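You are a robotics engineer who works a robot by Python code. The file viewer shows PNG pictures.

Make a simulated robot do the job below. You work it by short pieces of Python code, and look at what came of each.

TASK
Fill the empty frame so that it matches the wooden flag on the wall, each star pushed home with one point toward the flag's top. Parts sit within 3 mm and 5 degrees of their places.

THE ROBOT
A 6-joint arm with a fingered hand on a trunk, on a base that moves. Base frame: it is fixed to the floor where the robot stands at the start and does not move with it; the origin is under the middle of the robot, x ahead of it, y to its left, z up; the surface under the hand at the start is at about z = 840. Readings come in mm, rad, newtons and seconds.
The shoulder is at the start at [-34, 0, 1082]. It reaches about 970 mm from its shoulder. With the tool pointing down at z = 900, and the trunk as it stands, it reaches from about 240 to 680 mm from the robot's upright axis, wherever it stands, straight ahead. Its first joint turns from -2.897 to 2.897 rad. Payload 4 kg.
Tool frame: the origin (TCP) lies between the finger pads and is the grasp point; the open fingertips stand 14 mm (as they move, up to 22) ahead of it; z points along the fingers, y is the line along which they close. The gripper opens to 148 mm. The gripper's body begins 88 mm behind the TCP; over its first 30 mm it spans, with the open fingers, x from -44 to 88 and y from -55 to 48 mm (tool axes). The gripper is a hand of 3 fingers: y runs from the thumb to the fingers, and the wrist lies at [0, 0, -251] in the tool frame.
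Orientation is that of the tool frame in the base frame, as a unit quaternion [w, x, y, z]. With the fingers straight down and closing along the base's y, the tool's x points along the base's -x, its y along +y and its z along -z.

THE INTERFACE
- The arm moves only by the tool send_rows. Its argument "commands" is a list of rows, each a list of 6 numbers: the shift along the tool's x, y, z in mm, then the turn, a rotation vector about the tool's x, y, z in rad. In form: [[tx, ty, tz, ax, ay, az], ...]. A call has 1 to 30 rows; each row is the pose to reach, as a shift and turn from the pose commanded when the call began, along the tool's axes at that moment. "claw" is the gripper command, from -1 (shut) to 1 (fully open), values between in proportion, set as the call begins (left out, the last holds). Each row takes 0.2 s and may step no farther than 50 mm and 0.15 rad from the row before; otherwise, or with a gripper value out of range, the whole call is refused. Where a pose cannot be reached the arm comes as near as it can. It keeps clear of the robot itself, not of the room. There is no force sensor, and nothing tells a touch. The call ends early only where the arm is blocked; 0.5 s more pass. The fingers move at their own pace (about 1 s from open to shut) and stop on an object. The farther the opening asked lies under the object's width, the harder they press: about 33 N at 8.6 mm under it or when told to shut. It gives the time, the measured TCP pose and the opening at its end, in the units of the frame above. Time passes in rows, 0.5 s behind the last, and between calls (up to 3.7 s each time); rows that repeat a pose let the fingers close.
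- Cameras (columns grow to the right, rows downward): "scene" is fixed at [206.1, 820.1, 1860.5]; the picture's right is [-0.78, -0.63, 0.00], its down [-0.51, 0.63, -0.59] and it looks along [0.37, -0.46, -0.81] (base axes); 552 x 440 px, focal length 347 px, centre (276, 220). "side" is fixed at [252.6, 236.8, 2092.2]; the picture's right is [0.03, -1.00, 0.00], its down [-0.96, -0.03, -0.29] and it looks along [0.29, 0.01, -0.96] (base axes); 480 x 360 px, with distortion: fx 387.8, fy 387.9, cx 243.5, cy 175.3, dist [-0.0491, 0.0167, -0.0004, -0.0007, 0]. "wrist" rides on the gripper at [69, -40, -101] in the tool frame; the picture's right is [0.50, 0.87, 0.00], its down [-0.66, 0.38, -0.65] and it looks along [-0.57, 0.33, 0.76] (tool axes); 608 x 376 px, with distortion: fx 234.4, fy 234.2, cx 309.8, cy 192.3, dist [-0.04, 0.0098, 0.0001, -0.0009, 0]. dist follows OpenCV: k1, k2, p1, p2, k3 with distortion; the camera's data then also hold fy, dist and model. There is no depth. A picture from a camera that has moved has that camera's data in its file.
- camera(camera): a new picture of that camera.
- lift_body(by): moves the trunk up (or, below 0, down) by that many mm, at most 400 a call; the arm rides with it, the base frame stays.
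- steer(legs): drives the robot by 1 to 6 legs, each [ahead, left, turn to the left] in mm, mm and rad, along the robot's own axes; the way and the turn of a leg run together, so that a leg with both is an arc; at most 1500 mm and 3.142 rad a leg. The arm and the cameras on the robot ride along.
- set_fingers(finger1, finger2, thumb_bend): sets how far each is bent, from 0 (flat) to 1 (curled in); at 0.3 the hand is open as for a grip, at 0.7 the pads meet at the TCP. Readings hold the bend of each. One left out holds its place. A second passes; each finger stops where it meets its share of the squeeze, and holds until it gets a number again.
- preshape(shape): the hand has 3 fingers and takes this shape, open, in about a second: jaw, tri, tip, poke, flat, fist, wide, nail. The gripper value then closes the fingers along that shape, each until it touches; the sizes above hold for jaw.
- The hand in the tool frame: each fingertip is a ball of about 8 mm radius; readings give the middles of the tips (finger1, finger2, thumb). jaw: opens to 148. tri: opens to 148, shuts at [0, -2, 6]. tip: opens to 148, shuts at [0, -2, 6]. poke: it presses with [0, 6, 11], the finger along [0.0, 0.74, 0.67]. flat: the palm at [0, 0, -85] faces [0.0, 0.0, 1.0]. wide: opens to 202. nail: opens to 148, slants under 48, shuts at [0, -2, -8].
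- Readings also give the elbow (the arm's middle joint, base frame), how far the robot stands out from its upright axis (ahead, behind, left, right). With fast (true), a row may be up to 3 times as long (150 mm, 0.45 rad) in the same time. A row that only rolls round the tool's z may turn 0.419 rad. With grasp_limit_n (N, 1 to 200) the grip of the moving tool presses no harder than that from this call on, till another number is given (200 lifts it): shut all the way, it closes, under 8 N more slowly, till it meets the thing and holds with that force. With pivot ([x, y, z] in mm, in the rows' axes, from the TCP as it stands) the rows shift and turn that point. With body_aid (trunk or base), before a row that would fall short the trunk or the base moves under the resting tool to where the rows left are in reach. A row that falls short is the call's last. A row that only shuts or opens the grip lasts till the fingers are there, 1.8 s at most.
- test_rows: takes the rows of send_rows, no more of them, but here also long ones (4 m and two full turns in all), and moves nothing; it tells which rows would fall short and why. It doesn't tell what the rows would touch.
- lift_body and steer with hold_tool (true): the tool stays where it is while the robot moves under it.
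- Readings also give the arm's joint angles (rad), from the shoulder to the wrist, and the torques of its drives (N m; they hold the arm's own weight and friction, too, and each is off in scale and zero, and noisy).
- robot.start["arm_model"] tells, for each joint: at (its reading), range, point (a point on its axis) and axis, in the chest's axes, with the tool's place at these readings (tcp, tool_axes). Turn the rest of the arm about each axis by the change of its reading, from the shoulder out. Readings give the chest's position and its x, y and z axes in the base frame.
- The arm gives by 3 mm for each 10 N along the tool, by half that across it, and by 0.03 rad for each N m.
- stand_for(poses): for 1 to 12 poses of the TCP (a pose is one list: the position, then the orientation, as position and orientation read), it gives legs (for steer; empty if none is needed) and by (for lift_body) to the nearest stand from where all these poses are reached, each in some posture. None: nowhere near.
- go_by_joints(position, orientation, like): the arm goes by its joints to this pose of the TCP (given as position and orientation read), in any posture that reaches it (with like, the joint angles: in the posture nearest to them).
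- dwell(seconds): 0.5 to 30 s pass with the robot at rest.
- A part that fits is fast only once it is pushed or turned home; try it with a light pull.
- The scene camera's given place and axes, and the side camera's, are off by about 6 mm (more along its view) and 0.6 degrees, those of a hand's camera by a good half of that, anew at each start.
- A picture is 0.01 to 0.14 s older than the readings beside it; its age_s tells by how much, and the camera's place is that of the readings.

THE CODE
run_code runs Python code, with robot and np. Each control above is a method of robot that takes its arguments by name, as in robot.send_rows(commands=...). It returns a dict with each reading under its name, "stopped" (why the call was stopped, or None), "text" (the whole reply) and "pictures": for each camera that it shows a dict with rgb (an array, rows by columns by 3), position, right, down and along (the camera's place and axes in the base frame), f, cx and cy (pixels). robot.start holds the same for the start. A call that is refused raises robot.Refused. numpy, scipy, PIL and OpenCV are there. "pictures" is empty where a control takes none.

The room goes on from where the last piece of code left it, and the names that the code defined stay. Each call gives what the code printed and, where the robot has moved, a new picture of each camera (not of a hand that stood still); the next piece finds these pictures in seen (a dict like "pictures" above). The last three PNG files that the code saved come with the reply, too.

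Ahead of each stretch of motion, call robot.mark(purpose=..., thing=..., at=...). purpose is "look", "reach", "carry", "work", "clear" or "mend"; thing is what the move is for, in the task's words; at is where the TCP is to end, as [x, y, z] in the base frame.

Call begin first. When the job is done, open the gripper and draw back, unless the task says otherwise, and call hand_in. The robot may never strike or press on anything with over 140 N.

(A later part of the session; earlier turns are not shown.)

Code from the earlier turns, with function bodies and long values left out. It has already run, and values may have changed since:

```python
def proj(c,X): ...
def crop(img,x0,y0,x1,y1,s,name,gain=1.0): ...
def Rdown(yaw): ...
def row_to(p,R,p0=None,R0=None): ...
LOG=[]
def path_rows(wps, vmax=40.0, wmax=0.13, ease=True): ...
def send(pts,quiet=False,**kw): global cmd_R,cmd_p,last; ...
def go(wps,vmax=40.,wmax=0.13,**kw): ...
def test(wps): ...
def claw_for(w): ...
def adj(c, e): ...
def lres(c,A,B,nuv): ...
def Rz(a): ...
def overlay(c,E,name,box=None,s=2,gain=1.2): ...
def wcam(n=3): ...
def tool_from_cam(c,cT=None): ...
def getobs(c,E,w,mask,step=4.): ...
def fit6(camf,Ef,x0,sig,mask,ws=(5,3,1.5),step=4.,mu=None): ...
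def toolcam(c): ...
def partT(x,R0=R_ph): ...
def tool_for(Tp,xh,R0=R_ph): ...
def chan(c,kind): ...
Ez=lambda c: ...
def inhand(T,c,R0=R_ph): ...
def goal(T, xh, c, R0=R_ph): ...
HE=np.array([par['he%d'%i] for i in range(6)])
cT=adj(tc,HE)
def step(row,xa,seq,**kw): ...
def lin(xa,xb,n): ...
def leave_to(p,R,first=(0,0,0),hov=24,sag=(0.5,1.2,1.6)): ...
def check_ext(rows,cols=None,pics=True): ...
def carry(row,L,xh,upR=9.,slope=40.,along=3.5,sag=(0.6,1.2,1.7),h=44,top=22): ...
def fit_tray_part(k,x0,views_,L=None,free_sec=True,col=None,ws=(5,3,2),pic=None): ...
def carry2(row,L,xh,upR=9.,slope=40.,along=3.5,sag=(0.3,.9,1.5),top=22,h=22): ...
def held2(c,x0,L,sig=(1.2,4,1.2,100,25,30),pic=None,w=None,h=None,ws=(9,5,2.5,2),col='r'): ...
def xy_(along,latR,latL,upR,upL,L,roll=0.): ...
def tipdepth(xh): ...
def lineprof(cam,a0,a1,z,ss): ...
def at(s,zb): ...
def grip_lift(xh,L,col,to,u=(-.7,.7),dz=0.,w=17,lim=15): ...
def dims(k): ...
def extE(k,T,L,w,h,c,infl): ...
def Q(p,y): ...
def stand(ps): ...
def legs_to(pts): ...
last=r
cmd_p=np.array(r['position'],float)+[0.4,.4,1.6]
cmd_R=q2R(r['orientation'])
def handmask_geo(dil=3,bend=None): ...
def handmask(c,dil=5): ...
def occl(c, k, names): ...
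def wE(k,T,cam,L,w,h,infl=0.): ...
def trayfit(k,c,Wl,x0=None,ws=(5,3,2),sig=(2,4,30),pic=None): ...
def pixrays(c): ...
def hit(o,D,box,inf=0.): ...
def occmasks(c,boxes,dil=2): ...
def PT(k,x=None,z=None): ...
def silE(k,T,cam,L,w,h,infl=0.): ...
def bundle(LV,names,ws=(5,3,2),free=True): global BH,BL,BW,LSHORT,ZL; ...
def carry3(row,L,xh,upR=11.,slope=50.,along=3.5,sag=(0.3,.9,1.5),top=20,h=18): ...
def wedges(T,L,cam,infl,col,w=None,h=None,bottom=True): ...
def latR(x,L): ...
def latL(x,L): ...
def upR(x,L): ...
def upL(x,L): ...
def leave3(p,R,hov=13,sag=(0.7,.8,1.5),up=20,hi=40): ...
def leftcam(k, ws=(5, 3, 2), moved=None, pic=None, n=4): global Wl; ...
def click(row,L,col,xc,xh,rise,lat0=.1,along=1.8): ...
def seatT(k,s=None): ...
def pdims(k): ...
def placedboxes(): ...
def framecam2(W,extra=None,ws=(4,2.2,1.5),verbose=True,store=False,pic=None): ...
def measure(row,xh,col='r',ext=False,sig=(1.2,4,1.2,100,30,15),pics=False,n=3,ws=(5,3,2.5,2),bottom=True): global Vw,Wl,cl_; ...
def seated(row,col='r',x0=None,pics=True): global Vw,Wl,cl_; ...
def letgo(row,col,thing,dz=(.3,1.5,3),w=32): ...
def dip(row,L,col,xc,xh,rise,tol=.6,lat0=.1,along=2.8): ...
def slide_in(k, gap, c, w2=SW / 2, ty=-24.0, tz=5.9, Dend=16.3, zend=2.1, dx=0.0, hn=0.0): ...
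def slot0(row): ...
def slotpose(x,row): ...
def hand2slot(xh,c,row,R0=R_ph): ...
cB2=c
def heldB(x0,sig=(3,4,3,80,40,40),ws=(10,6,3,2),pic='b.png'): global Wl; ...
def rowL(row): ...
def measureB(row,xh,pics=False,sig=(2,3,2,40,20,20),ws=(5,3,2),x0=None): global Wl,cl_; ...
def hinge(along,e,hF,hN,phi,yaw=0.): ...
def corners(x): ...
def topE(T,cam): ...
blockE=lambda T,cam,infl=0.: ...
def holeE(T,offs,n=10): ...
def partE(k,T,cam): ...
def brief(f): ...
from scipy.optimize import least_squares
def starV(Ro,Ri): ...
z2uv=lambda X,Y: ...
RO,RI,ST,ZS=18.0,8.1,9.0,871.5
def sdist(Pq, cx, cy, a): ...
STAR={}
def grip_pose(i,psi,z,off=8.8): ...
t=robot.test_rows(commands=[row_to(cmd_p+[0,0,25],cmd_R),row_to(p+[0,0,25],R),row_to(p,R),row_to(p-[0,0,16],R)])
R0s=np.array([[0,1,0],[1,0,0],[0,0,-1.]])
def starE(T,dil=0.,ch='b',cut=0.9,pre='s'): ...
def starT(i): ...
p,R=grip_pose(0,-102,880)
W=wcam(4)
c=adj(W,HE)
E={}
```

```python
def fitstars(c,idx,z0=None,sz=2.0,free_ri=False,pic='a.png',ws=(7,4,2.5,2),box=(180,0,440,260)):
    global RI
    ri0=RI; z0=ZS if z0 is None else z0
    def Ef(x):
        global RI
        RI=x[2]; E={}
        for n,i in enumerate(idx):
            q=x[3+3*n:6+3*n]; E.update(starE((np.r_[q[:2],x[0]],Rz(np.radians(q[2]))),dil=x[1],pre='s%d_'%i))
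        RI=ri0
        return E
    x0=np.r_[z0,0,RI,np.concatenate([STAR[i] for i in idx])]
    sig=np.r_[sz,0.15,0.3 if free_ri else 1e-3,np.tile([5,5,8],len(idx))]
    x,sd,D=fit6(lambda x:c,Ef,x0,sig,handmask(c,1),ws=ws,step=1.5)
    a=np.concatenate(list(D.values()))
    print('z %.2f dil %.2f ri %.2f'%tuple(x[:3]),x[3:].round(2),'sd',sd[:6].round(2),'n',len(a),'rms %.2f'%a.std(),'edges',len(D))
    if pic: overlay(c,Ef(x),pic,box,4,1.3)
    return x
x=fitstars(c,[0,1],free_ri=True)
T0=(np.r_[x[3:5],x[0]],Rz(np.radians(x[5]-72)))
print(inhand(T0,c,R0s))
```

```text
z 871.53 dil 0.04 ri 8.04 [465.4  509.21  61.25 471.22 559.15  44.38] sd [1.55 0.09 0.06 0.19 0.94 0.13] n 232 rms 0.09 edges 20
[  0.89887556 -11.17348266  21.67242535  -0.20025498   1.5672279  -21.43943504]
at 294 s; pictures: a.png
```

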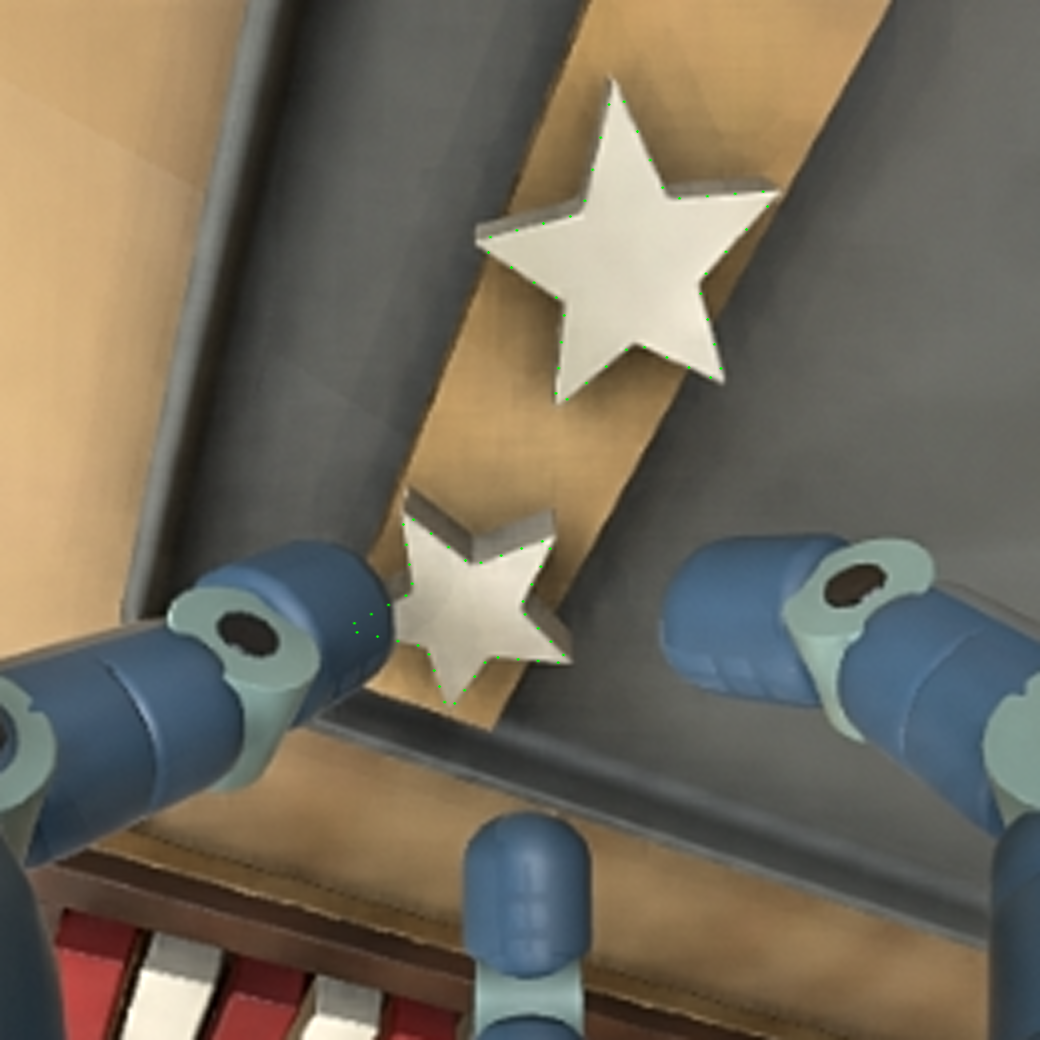

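```python
W0=W; c0s=c
def joint(views,x0=None):
    # views: list of (cam, mask, idx)
    idx=sorted({i for v in views for i in v[2]})
    x=np.r_[ZS,0,RO,RI/RO,np.concatenate([STAR[i] for i in idx]),np.zeros(6*len(views))]
    mu=x.copy(); sig=np.r_[5,.15,1.5,.03,np.tile([3,3,6],len(idx)),np.tile([.7,.7,.7,2,2,2],len(views))]
    def Ef(x,ii):
        global RO,RI
        a,b=RO,RI; RO,RI=x[2],x[2]*x[3]; E={}
        for i in ii:
            n=idx.index(i); q=x[4+3*n:7+3*n]; E.update(starE((np.r_[q[:2],x[0]],Rz(np.radians(q[2]))),dil=x[1],pre='s%d_'%i))
        RO,RI=a,b; return E
    camf=lambda x,k:adj(views[k][0],x[4+3*len(idx)+6*k:][:6])
    for w in (7,4,2.5,2):
        O=[getobs(camf(x,k),Ef(x,v[2]),w,v[1],1.5) for k,v in enumerate(views)]
        def res(x,raw=False):
            o=[]
            for k,v in enumerate(views):
                cc=camf(x,k); E=Ef(x,v[2]); o.append(np.concatenate([lres(cc,E[n][0],E[n][1],u) for n,u in O[k].items()]))
            if raw: return o
            a=np.concatenate(o); s=max(.3,w/6)
            return np.r_[np.sign(a)*np.sqrt(2*np.log1p((a/s)**2/2))*s/.3,(x-mu)/sig]
        so=least_squares(res,x,x_scale=sig,max_nfev=20); x=so.x
    sd=np.sqrt(np.diag(np.linalg.inv(so.jac.T@so.jac)))
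    print(x.round(2)); print(sd[:7].round(2),[(len(a),a.std().round(2)) for a in res(x,True)])
    return x,Ef,camf
mB=np.zeros((376,608),bool); mB[:4]=True; mB[120:,:540]=True
xj,Ef_,cf_=joint([(c0s,handmask(c0s,1),[0,1]),(cB2,mB,[1,2,3])])
overlay(cf_(xj,1),Ef_(xj,[1,2,3]),'a.png',(420,0,608,190),5,1.2)
```

```text
[868.25   0.01  18.49   0.45 467.11 507.83  61.31 473.   558.97  44.48 478.9  610.63  27.45 484.77 662.4   10.63   1.22  -0.3    0.41  -0.53   1.39  -0.55  -0.05  -0.65
  -1.32   0.12  -0.16   0.29]
[1.22 0.15 0.41 0.   0.51 0.59 0.16] [(237, np.float64(0.09)), (282, np.float64(0.18))]
at 294 s; pictures: a.png
```

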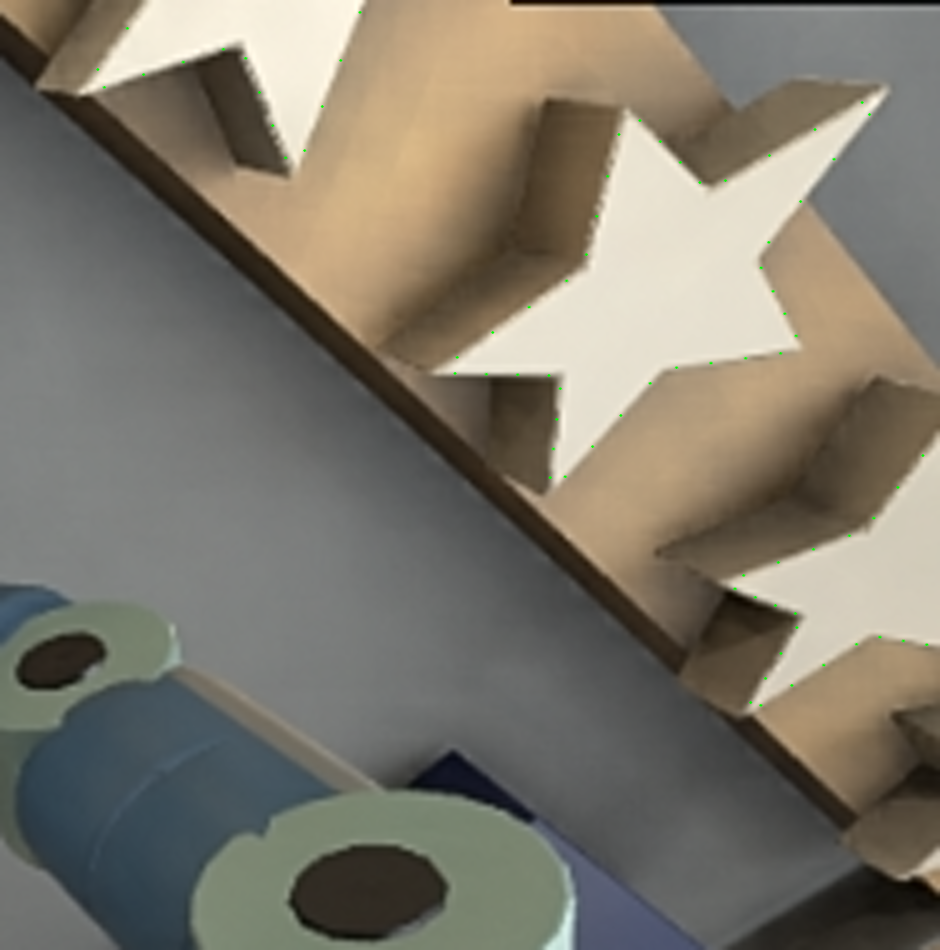

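```python
RO,RI,ST,ZS=18.47,8.28,9.1,868.4
for n,i in enumerate([0,1,2,3]): STAR[i]=xj[4+3*n:7+3*n].copy()
def near_T(x,c,n=0):
    q=x[3+3*n:6+3*n]; Rt=tool_from_cam(c)[1]; ay=np.degrees(np.arctan2(Rt[1,1],Rt[0,1]))
    a=q[2]+72*np.round((ay-q[2])/72)
    return (np.r_[q[:2],x[0]],Rz(np.radians(a)))
x=fitstars(c,[0,1],pic=None); T0=near_T(x,c); print(inhand(T0,c,R0s))
p,R=goal(T0,[0,-9.0,6.8,0,0,0],c,R0s); print(p-cmd_p)
r=send([(p+[0,0,11],R),(p+[0,0,4],R),(p,R)])
W=wcam(4); c=adj(W,HE); x=fitstars(c,[0,1]); T0=near_T(x,c); print(inhand(T0,c,R0s))
```

```text
z 868.58 dil 0.02 ri 8.28 [465.75 507.43  61.25 471.72 558.62  44.39] sd [1.54 0.09 0.   0.19 0.93 0.13] n 235 rms 0.09 edges 20
[ -0.76614523 -10.45733637  24.62675774  -0.20026382   1.5672268  -21.45071318]
[ -1.55903319  -0.29448851 -17.82360643]
t 295.4 pos [474.1, 505.0, 875.7] err [-0.9 -0.4 -0.7] rot err(mrad, base) [-4.3  0.7 -3.3] w 42.7 jaw [0.59, 0.59, 0.58] [[25.0, 15.5, 5.4], [-24.9, 14.3, 6.3], [-0.2, -29.1, 6.4]] q [0.045, 0.536, 0.0, 2.293, 0.007, 0.241, 0.087] trunk [-315.0, 2.0]
z 868.29 dil -0.02 ri 8.28 [466.25 506.91  61.3  472.23 557.91  44.33] sd [1.44 0.1  0.   0.25 0.99 0.11] n 276 rms 0.11 edges 20
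[ 1.32152265 -8.88778261  7.04081189  0.50783546  1.74608878 -6.52146051]
at 295 s; pictures: scene, wrist, side, a.png
```

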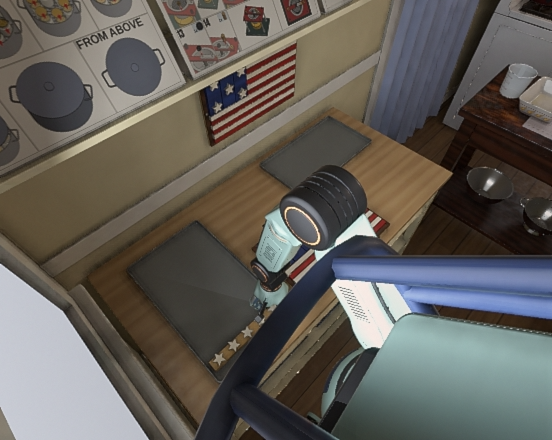

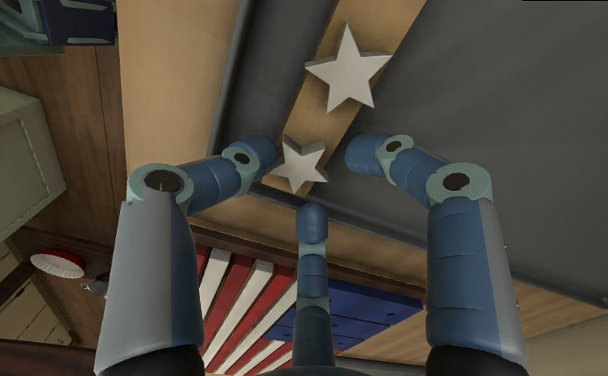

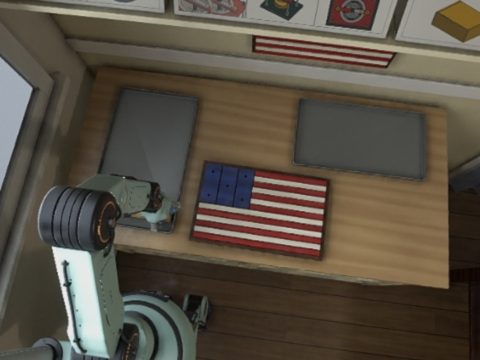

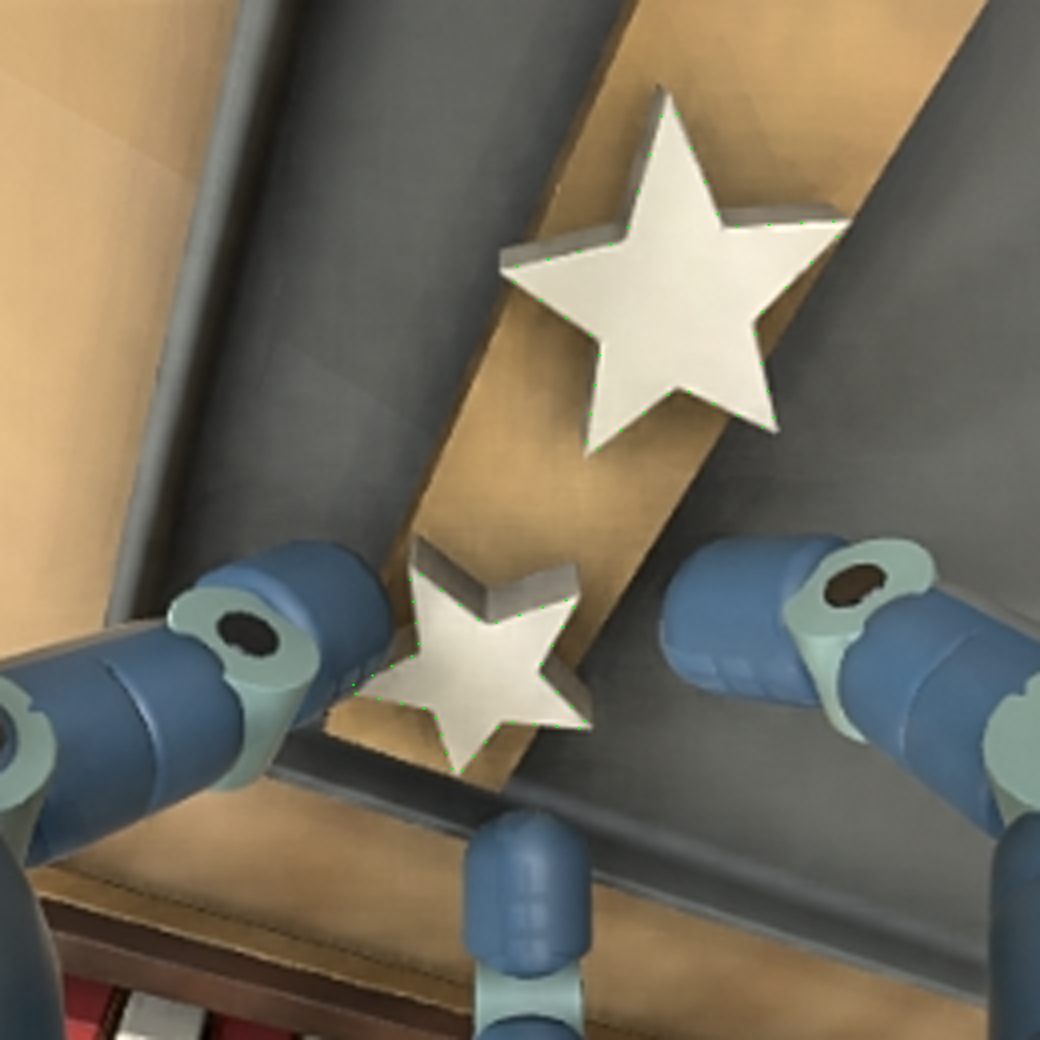

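```python
p,R=goal(T0,[0.2,-9.0,6.4,0,0,0],c,R0s); print(p-cmd_p)
r=send([(p,R)]*3,claw=claw_for(17),grasp_limit_n=15)
def heldS(W,x0,pic='b.png',ws=(6,3.5,2.5,2),sig=(3,3,3,60,60,150),box=(240,100,380,240),s=7,verbose=True):
    ct=toolcam(W)
    Ef=lambda x:starE(partT(x,R0s))
    x,sd,D=fit6(lambda x:ct,Ef,np.array(x0,float),sig,handmask(W,-1),ws=ws,step=1.2)
    a=np.concatenate(list(D.values()))
    if verbose: print('star in hand',x.round(2),'n',len(a),'rms %.2f'%a.std(),{k:len(v) for k,v in D.items()})
    if pic: overlay(ct,Ef(x),pic,box,s,1.4)
    return x
W=wcam(4); xh=heldS(W,[0.2,-9,6.4,0,0,0])
```

```text
[ 0.33905246  1.12373674 -0.64766964]
t 296.4 pos [475.4, 506.5, 877.3] err [0.1 0.  1.6] rot err(mrad, base) [-4.9 -1.  -2.7] w 25.5 jaw [0.71, 0.71, 0.63] [[7.6, 8.1, 0.7], [-7.1, 7.8, 1.0], [0.0, -17.8, 4.2]] q [0.044, 0.532, 0.0, 2.292, 0.007, 0.244, 0.082] trunk [-315.0, 2.0]
star in hand [  2.21  -6.51   1.73 289.15  10.81  82.26] n 49 rms 0.55 {'s1': 1, 's2': 16, 's3': 12, 's6': 5, 's7': 3, 's8': 8, 's9': 4}
at 296 s; pictures: scene, wrist, side, b.png
```

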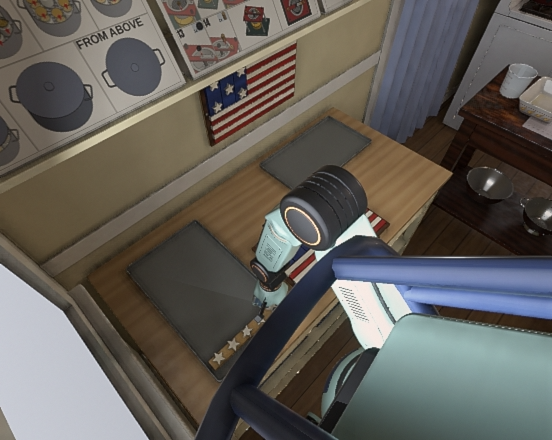

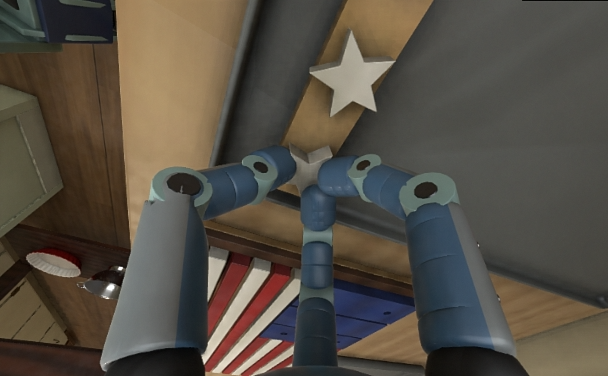

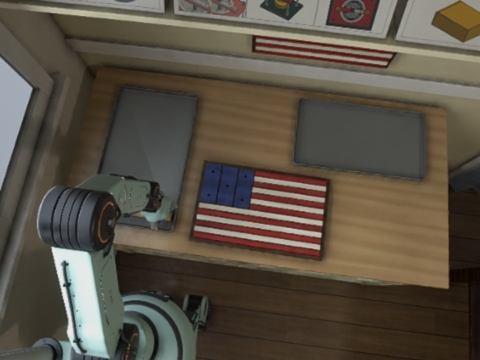

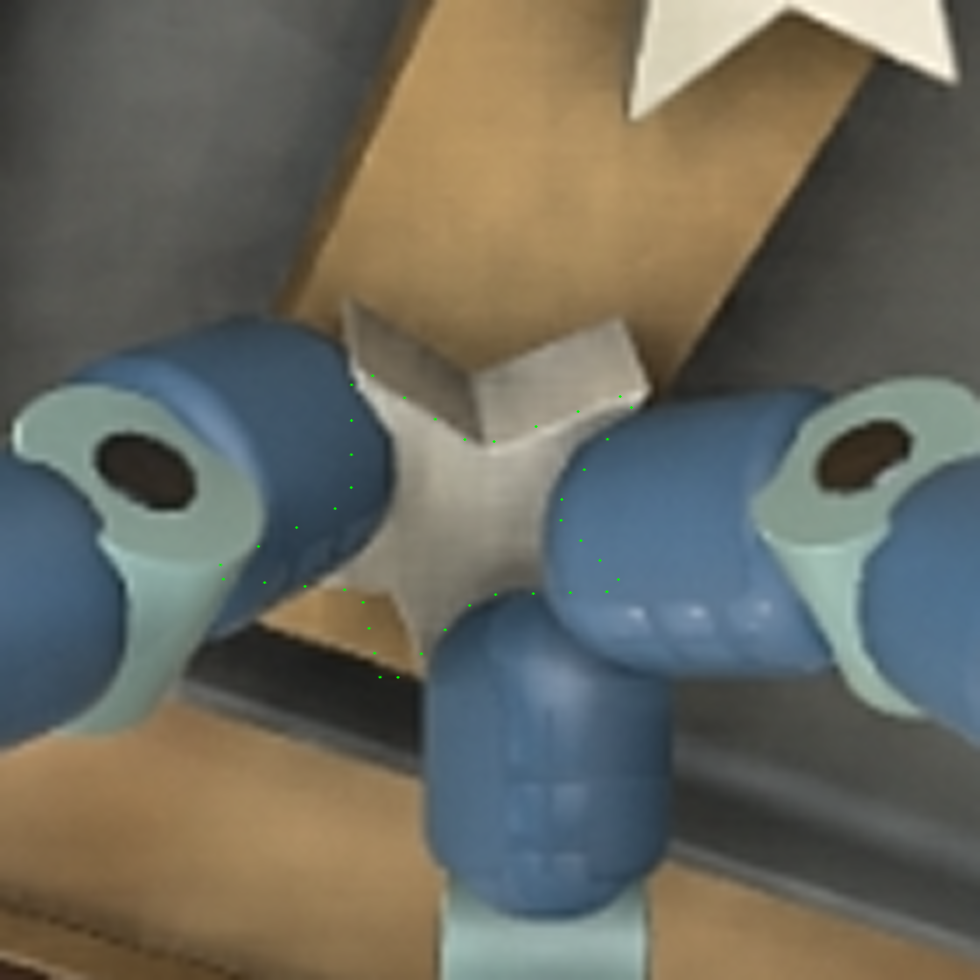

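```python
Wg=W; cg=adj(W,HE)
x1=fitstars(cg,[1],pic=None,sz=0.3); T1=near_T(x1,cg)
print('star1 now',x1[3:],'before',x[6:9])
ct=toolcam(W)
z2=lambda X,Y:np.array([240+X/7-.5,100+Y/7-.5])
V=starV(RO,RI)
# index: 0 tip(+y); increasing index = ccw in star frame
obs=[(8,0,(652,392)),(8,-ST,(624,319)),(7,0,(485,442)),(7,-ST,(473,375)),(6,-ST,(345,297)),(3,0,(393,590))]
T=partT(np.array([0.2,-9,8,0,0,0.]),R0s); print((proj(ct,T[0]+V@T[1].T)-[240,100]+.5)*7)
def res(x):
    p_,R_=partT(x,R0s); return np.concatenate([proj(ct,np.array([p_+R_@(V[i]+[0,0,dz])]))[0]-z2(*u) for i,dz,u in obs])
so=least_squares(res,[0,-9,8,0,0,0.],x_scale=[1,1,1,50,50,50]); print(so.x.round(1),so.fun.round(2))
print('expected if still on the bar',inhand((T0[0]+np.r_[x1[3:5]-x[6:8],0],T0[1]),cg,R0s))
crop(W['rgb'],270,130,350,210,13,'a.png',1.6)
for e in LOG:
    if isinstance(e,dict) and e.get('shape')=='nail': print(e['time'],e['gripper_width'],e['bend'],e['fingertips'],e['position'],e['orientation'])
print(type(LOG[-1]))
```

```text
z 868.39 dil -0.02 ri 8.28 [474.51 559.03  44.7 ] sd [0.3  0.02 0.   0.08 0.06 0.07] n 160 rms 0.09 edges 10
star1 now [474.50629155 559.02927411  44.69999434] before [472.22864795 557.90691719  44.32734067]
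[[608.0484226  580.14815187]
 [512.2967655  478.01189524]
 [588.2675788  346.90298176]
 [424.46183663 398.26237903]
 [289.67677244 293.31120043]
 [308.73298447 443.87214878]
 [171.78375139 510.05178882]
 [331.19360502 545.65946367]
 [369.07448512 663.62127304]
 [451.54866968 564.90179004]]
[  -0.1   -3.3    6.5   97.9 2015.9 -843.4] [-1.97 -0.61  0.58 -0.7   0.76  0.31 -0.31 -0.16  1.67 -0.06 -0.74  1.21]
expected if still on the bar [ 0.2733654  -6.68010481  8.39048021  1.83898664  1.77690339  3.90232053]
9.2 30.1 [0.67, 0.67, 0.55] [[19.9, 11.0, -8.0], [-20.0, 11.4, -8.2], [0.6, -23.1, -8.4]] [743.2, -131.5, 921.9] [-0.003, 0.714, 0.7, -0.003]
<class 'dict'>
at 296 s; pictures: a.png
```

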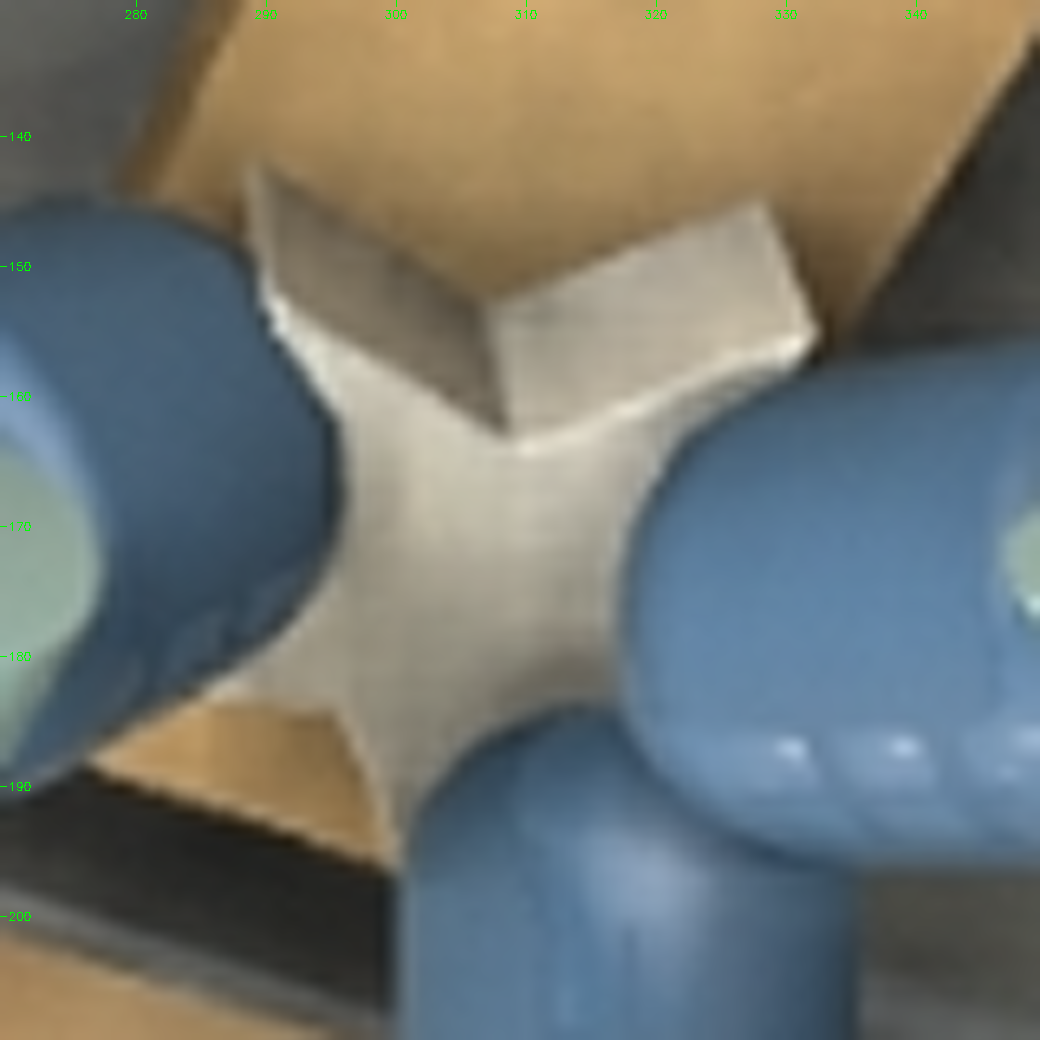

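```python
z3=lambda X,Y:np.array([270+X/13-.5,130+Y/13-.5])
obs=[(2,0,(820,335)),(2,-ST,(768,200)),(3,0,(512,442)),(3,-ST,(488,306)),(4,-ST,(250,158)),(7,0,(335,712))]
def res(x):
    p_,R_=partT(x,R0s); return np.concatenate([proj(ct,np.array([p_+R_@(V[i]+[0,0,dz])]))[0]-z3(*u) for i,dz,u in obs])
so=least_squares(res,[0,-6,8,0,0,0.],x_scale=[1,1,1,50,50,50]); print(so.x.round(1),so.fun.round(2))
so2=least_squares(lambda y:res(np.r_[y[:3],0,0,y[3]]),[0,-6,8,0.]); print(so2.x.round(1),so2.fun.round(2))
so3=least_squares(lambda y:res(np.r_[y[:2],8.4,0,0,y[2]]),[0,-6,0.]); print(so3.x.round(1),so3.fun.round(2))
print(last['joint torques'],LOG[-2]['joint torques'],LOG[-3]['joint torques'])
print(robot.start['text'][:3000])
```

```text
[ -0.2  -3.4   6.2 174.7  16.9  -7.2] [-0.28 -0.11  0.15 -0.04  0.27  0.39 -0.28  0.25  0.01 -0.36  0.14 -0.12]
[  0.5  -3.9   4.9 -69.7] [-1.52 -0.64  1.24  0.63 -1.04 -0.24  0.87  0.87  0.17 -0.97  0.42  0.45]
[ -1.4  -2.8 -66.8] [-2.19 -0.57  0.65  0.99 -0.95 -0.5   0.96  0.91  0.92 -0.55  0.81 -0.48]
[0.57, -12.68, 0.45, -1.49, 0.02, 0.06, 0.22] [0.59, -14.43, 0.64, -2.77, 0.03, -0.17, 0.21] [0.53, -13.81, 0.59, -2.86, 0.08, -0.21, 0.19]
time: 0.0
position: [378.9, -117.7, 1103.8]
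orientation: [0.0, 0.0, 1.0, -0.001]
gripper_width: 147.8
shape: jaw
bend: [0.3, 0.3, 0.3]
fingertips: [[70.9, 40.3, 5.5], [-71.5, 40.9, 5.7], [-0.5, -82.2, 6.0]]
joint angles: [0.316, -0.009, 0.0, 1.798, 0.054, 1.196, -1.902]
joint torques: [0.95, -11.17, 0.61, -7.44, 0.01, -0.13, 0.17]
elbow: [58.8, -12.1, 1444.5]
trunk travel left (down, up): [-234.0, 83.0]
robot x, y, heading: [-1.8, 3.2, 0.001]
stands out: [461.0, 299.0, 331.0, 260.0]
chest position: [-62.9, 0.1, 1085.5]
chest axes: [[0.9865, 0.0, -0.164], [0.0, 1.0, 0.0], [0.164, 0.0, 0.9865]]
at 296 s; pictures: none, as the robot has not moved
```

```python
prev=None
for e in LOG:
    key=(e['gripper_width'],str(e['fingertips']))
    if key!=prev and e['time']>0 and (e['gripper_width']>40 or e['time']<20): print(e['time'],e['shape'],e['gripper_width'],e['bend'],e['fingertips'])
    prev=key
def tipcircles(W_,tips,name,box=(225,110,400,260),s=6,r=8):
    ct=toolcam(W_); E={}
    for j,t in enumerate(tips):
        t=np.array(t); v=t-ct['position']; v/=np.linalg.norm(v); a=np.cross(v,[0,0,1.]); a/=np.linalg.norm(a); b=np.cross(v,a)
        for k in range(12):
            f=lambda q:t+r*(a*np.cos(q)+b*np.sin(q))
            E['%d_%d'%(j,k)]=(f(k*np.pi/6),f((k+.75)*np.pi/6))
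        E['c%d'%j]=(t,t)
    overlay(ct,E,name,box,s,1.6)
tipcircles(W0,[[25.0, 15.5, 5.4], [-24.9, 14.3, 6.3], [-0.2, -29.1, 6.4]],'a.png')
tipcircles(Wg,last['fingertips'],'b.png')
```

```text
9.2 nail 30.1 [0.67, 0.67, 0.55] [[19.9, 11.0, -8.0], [-20.0, 11.4, -8.2], [0.6, -23.1, -8.4]]
11.5 jaw 80.5 [0.51, 0.51, 0.44] [[36.5, 20.8, 6.4], [-36.6, 20.9, 5.1], [0.1, -51.7, 6.8]]
13.0 jaw 32.6 [0.61, 0.61, 0.61] [[20.6, 12.4, 6.0], [-20.9, 11.7, 5.6], [0.1, -23.7, 6.3]]
14.1 jaw 20.3 [0.65, 0.66, 0.63] [[15.6, 8.6, 5.7], [-12.0, 7.8, 5.8], [-1.1, -20.5, 6.3]]
18.3 jaw 17.4 [0.7, 0.71, 0.64] [[7.8, 6.4, 3.3], [-6.5, 6.1, 3.5], [-0.5, -20.1, 6.0]]
31.5 fingers 53.9 [0.37, 0.37, 0.76] [[60.6, 35.4, 6.1], [-60.3, 35.2, 6.1], [-0.3, 2.1, 0.0]]
37.7 fingers 45.1 [0.42, 0.42, 0.76] [[53.1, 29.9, 5.8], [-51.8, 28.2, 6.6], [-1.0, 1.6, 1.3]]
46.0 fingers 56.4 [0.35, 0.35, 0.76] [[63.2, 36.3, 5.5], [-63.2, 36.6, 5.7], [0.2, 2.7, -1.0]]
53.1 fingers 44.3 [0.42, 0.42, 0.76] [[51.7, 30.0, 6.1], [-52.0, 29.9, 5.4], [0.1, 2.9, -0.4]]
57.6 fingers 60.6 [0.33, 0.33, 0.76] [[66.6, 38.2, 5.4], [-66.8, 37.4, 6.3], [0.1, 2.9, -0.4]]
59.9 fingers 60.6 [0.33, 0.35, 0.76] [[66.6, 38.2, 5.4], [-63.2, 35.4, 6.5], [0.1, 2.9, -0.4]]
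79.5 fingers 60.0 [0.33, 0.33, 0.77] [[65.8, 37.6, 5.6], [-65.7, 37.7, 6.6], [-0.1, 3.0, -0.1]]
82.6 fingers 60.4 [0.33, 0.33, 0.76] [[65.8, 37.6, 5.6], [-65.7, 37.7, 6.6], [-0.1, 3.0, -0.1]]
237.0 jaw 79.0 [0.48, 0.49, 0.48] [[41.0, 23.9, 6.3], [-41.2, 23.7, 6.1], [0.1, -47.6, 6.0]]
238.6 jaw 79.7 [0.48, 0.49, 0.48] [[41.0, 23.9, 6.3], [-41.2, 23.7, 6.1], [0.1, -47.6, 6.0]]
240.1 jaw 63.4 [0.56, 0.56, 0.51] [[29.5, 18.9, 5.6], [-29.4, 19.0, 5.1], [0.2, -42.8, 5.5]]
241.2 jaw 64.0 [0.55, 0.55, 0.51] [[30.0, 18.2, 4.4], [-29.8, 18.0, 5.6], [0.2, -42.8, 5.5]]
243.5 jaw 64.0 [0.55, 0.55, 0.51] [[30.0, 18.2, 4.4], [-29.8, 18.0, 5.6], [0.3, -43.4, 6.5]]
246.8 jaw 64.0 [0.55, 0.55, 0.51] [[30.7, 18.3, 5.1], [-29.8, 18.0, 5.6], [0.3, -43.4, 6.5]]
248.3 jaw 80.6 [0.48, 0.48, 0.48] [[41.1, 24.0, 6.0], [-42.3, 24.1, 5.7], [0.0, -48.9, 6.3]]
251.6 jaw 80.7 [0.48, 0.48, 0.48] [[41.1, 24.0, 6.0], [-42.3, 24.1, 5.7], [0.0, -48.9, 6.3]]
253.5 jaw 67.8 [0.52, 0.52, 0.52] [[36.6, 22.4, 5.0], [-34.4, 22.3, 5.1], [-0.5, -41.8, 5.6]]
254.6 jaw 63.4 [0.54, 0.54, 0.52] [[31.8, 19.9, 5.2], [-31.3, 19.9, 5.7], [-0.2, -40.8, 6.3]]
257.5 jaw 62.1 [0.55, 0.55, 0.52] [[30.8, 19.2, 6.5], [-31.4, 18.6, 4.9], [-0.6, -42.3, 6.4]]
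258.8 jaw 63.5 [0.55, 0.55, 0.52] [[31.1, 19.6, 5.1], [-31.4, 18.6, 4.9], [-0.6, -42.3, 6.4]]
259.8 jaw 63.5 [0.55, 0.55, 0.52] [[31.0, 17.7, 5.1], [-30.5, 18.4, 4.8], [-0.6, -42.3, 6.4]]
261.5 jaw 80.6 [0.48, 0.49, 0.48] [[41.2, 24.3, 6.6], [-41.0, 23.3, 4.4], [-0.5, -47.5, 5.3]]
264.0 jaw 80.5 [0.48, 0.49, 0.48] [[41.2, 24.3, 6.6], [-42.3, 23.8, 6.0], [-0.5, -47.5, 5.3]]
266.1 jaw 84.5 [0.48, 0.49, 0.45] [[41.2, 24.3, 6.6], [-42.3, 23.8, 6.0], [0.0, -52.7, 5.0]]
267.7 jaw 80.3 [0.48, 0.48, 0.48] [[41.2, 24.3, 6.6], [-42.3, 23.8, 6.0], [0.2, -47.5, 5.7]]
268.8 jaw 64.5 [0.54, 0.54, 0.52] [[31.9, 21.2, 5.6], [-32.0, 20.4, 4.9], [-0.2, -42.3, 6.0]]
270.1 jaw 60.7 [0.57, 0.57, 0.52] [[25.7, 20.2, 4.5], [-25.8, 20.1, 4.1], [-0.2, -42.3, 6.0]]
272.4 jaw 61.5 [0.55, 0.55, 0.53] [[30.3, 20.6, 4.4], [-30.2, 20.9, 5.5], [-0.1, -40.4, 5.6]]
273.5 jaw 61.6 [0.55, 0.54, 0.52] [[30.3, 21.1, 5.9], [-29.9, 21.3, 6.4], [-0.1, -40.4, 5.6]]
274.6 jaw 61.9 [0.55, 0.55, 0.52] [[29.8, 20.2, 5.4], [-29.1, 22.1, 4.8], [-0.1, -40.4, 5.6]]
276.3 jaw 81.4 [0.49, 0.46, 0.48] [[40.4, 23.7, 5.1], [-44.9, 24.9, 6.1], [-0.2, -48.1, 6.3]]
277.2 jaw 80.0 [0.49, 0.48, 0.48] [[40.4, 23.7, 5.1], [-41.8, 24.1, 5.3], [-0.2, -48.1, 6.3]]
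294.5 jaw 42.7 [0.59, 0.59, 0.58] [[25.0, 15.5, 5.4], [-24.9, 14.3, 6.3], [-0.2, -29.1, 6.4]]
at 296 s; pictures: a.png, b.png
```

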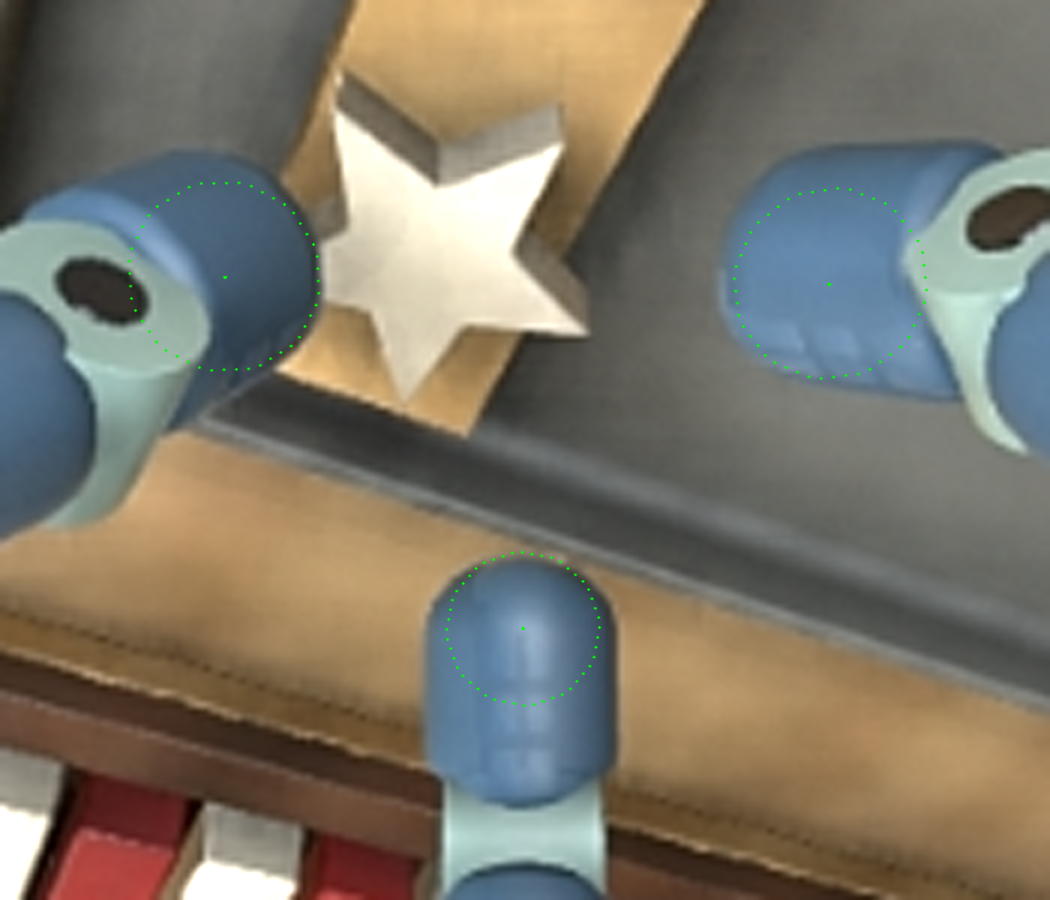

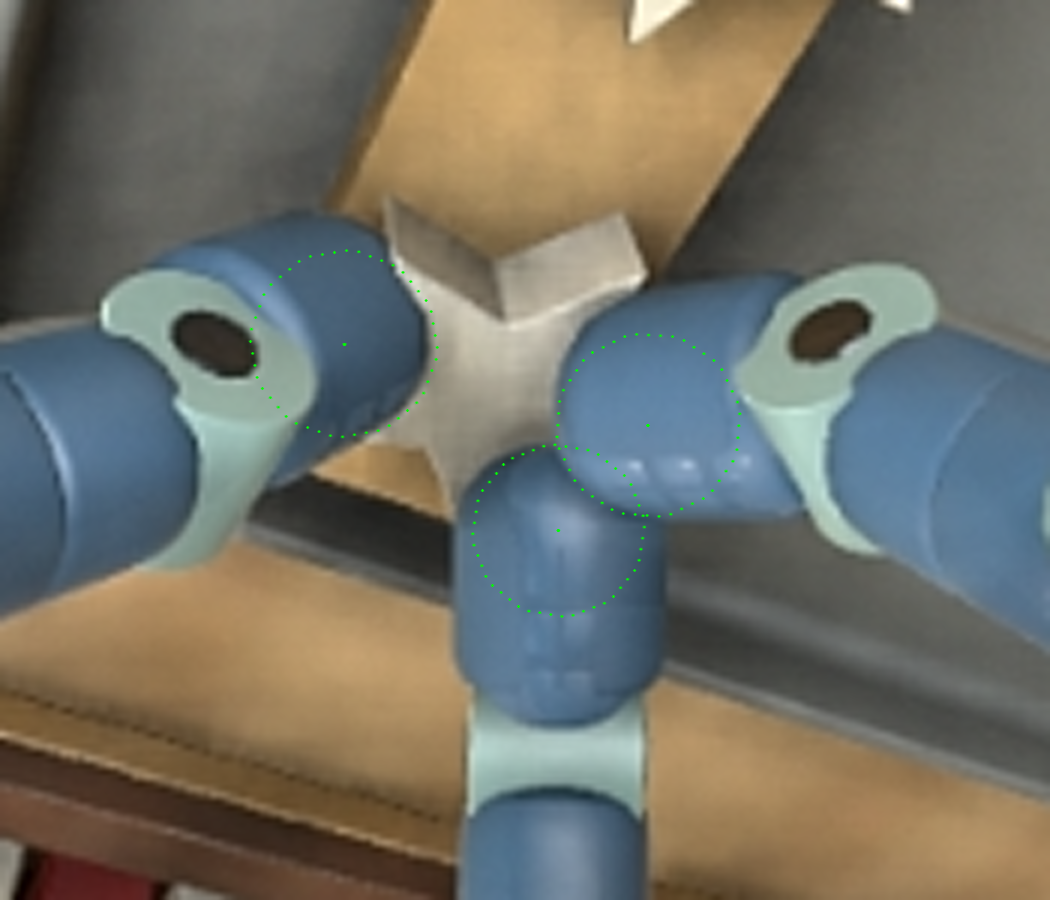

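```python
bend_for=lambda r:float(0.3+(82-r)/185)
def fing(rf,rt,rf2=None):
    global last
    r=robot.set_fingers(finger1=bend_for(rf),finger2=bend_for(rf if rf2 is None else rf2),thumb_bend=bend_for(rt))
    last=r; LOG.append({k:v for k,v in r.items() if k!='pictures'})
    print('t',r['time'],'pos',r['position'],'err',(np.array(r['position'])-cmd_p).round(1),r['shape'],r['bend'],r['fingertips'],r['stopped'])
    return r
robot.mark(purpose='mend',thing='star',at=[float(v) for v in cmd_p])
r=fing(18,29)
STAR[0][:2]+= [2.3,1.1]; STAR[1][:2]=x1[3:5]
W=wcam(4); c=adj(W,HE); x=fitstars(c,[0,1]); T0=near_T(x,c); print(inhand(T0,c,R0s))
xh=heldS(W,inhand(T0,c,R0s))
```

```text
t 297.7 pos [473.3, 505.5, 875.1] err [-2.  -1.  -0.6] fingers [0.64, 0.65, 0.58] [[16.7, 10.1, 5.1], [-15.7, 9.1, 4.8], [0.4, -30.2, 6.2]] None
z 868.71 dil -0.00 ri 8.28 [470.09 506.82  62.95 475.15 558.12  44.67] sd [1.44 0.1  0.   0.31 1.01 0.11] n 270 rms 0.09 edges 20
[  0.1317652   -5.07387958   6.66297497  -0.03279506   1.00017322 -25.00812563]
star in hand [  0.08  -5.05   6.73   4.92  -7.99 -22.46] n 138 rms 0.10 {'s0': 13, 's1': 14, 's2': 16, 's3': 15, 's4': 14, 's5': 14, 's6': 15, 's7': 11, 's8': 12, 's9': 14}
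at 298 s; pictures: scene, wrist, side, a.png, b.png
```

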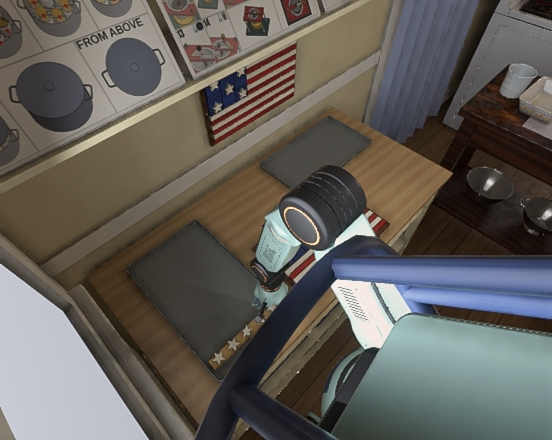

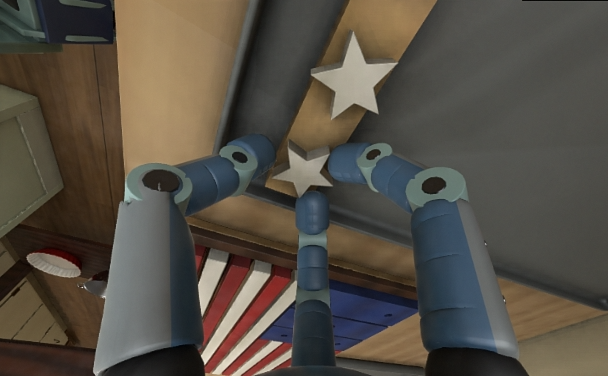

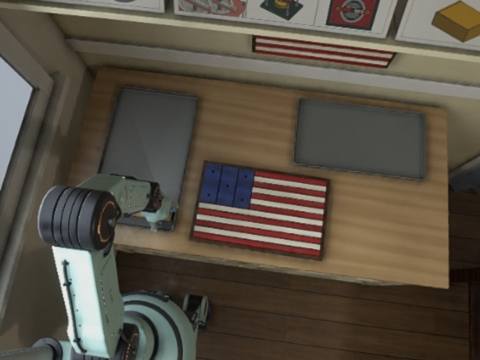

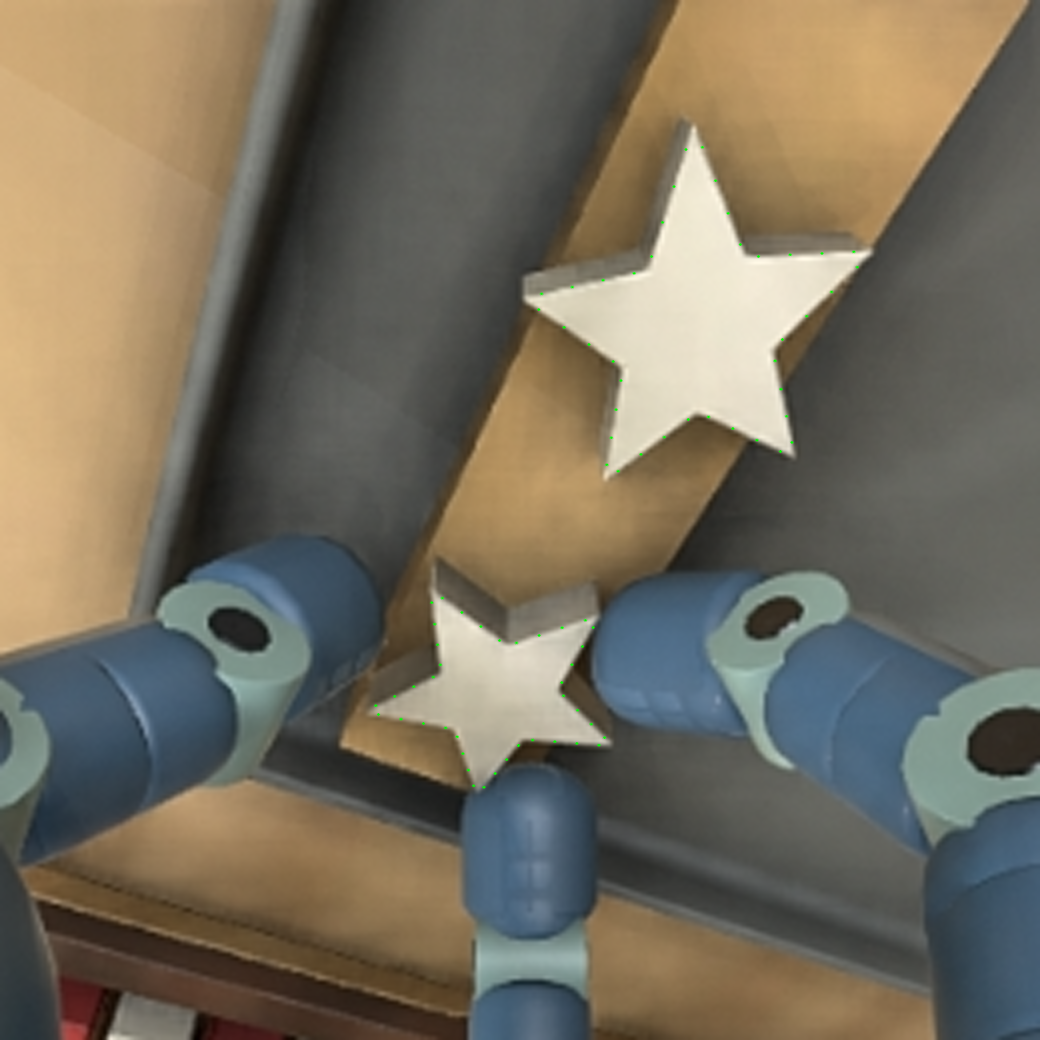

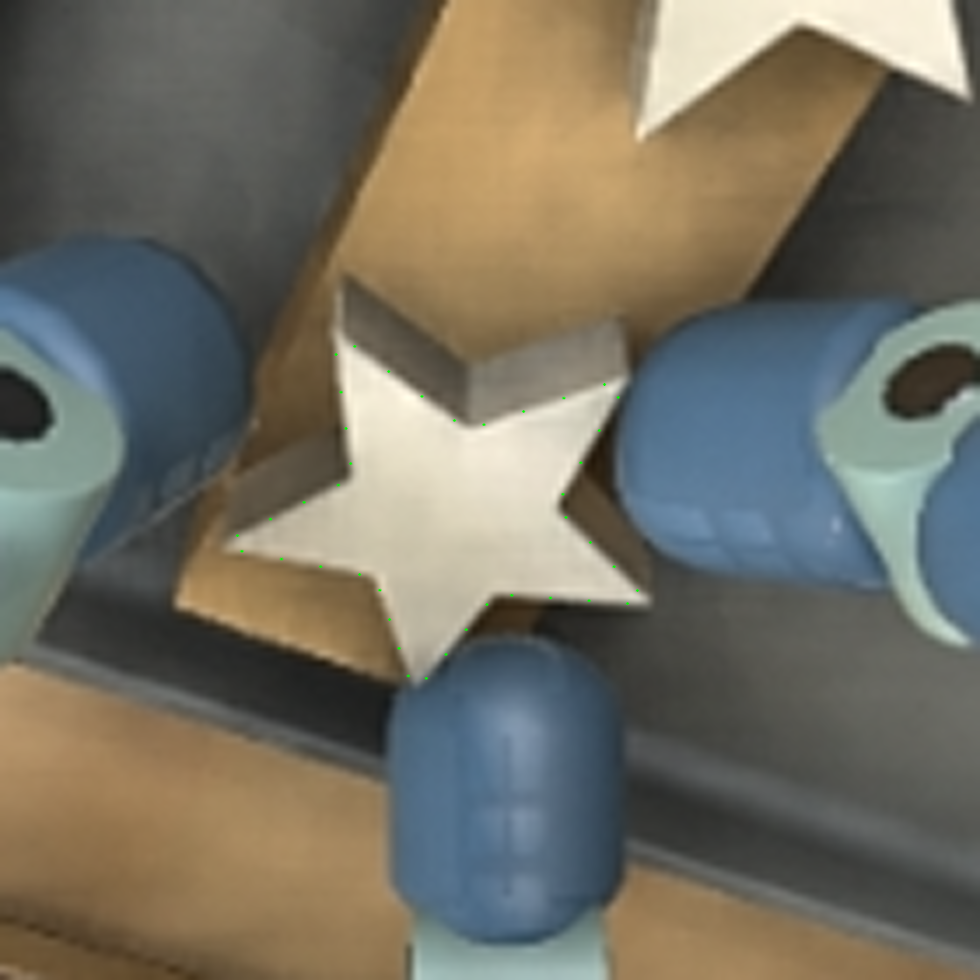

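```python
p,R=goal(T0,[0.2,-7.9,4.7,0,0,0],c,R0s); print(p-cmd_p)
r=send([(p,R)],grasp_limit_n=8)
W=wcam(4); c=adj(W,HE); x=fitstars(c,[0,1],pic=None); T0=near_T(x,c); print(inhand(T0,c,R0s))
xh=heldS(W,inhand(T0,c,R0s)); print(last['joint torques'])
```

```text
[ 2.80364671 -0.39385935 -1.96300053]
t 298.4 pos [476.4, 505.5, 873.4] err [-1.7 -0.6 -0.4] rot err(mrad, base) [-1.9 -5.5  0.7] w 27.6 fingers [0.64, 0.65, 0.58] [[17.2, 8.9, 5.5], [-15.7, 7.2, 6.3], [0.4, -30.2, 6.2]] q [0.047, 0.543, 0.0, 2.286, 0.033, 0.234, 0.026] trunk [-315.0, 2.0]
z 868.19 dil -0.05 ri 8.28 [470.64 506.57  63.01 475.66 557.46  44.67] sd [1.43 0.1  0.   0.31 1.   0.1 ] n 277 rms 0.10 edges 20
[ 0.60309127 -7.9235395   4.59021343  5.55424124 -5.80734844  0.88686957]
star in hand [  0.23  -7.75   5.14   8.04 -14.46   2.84] n 140 rms 0.09 {'s0': 13, 's1': 14, 's2': 16, 's3': 16, 's4': 14, 's5': 14, 's6': 15, 's7': 11, 's8': 12, 's9': 15}
[0.62, -14.32, 0.63, -2.36, 0.02, -0.28, 0.24]
at 298 s; pictures: scene, wrist, side, b.png
```

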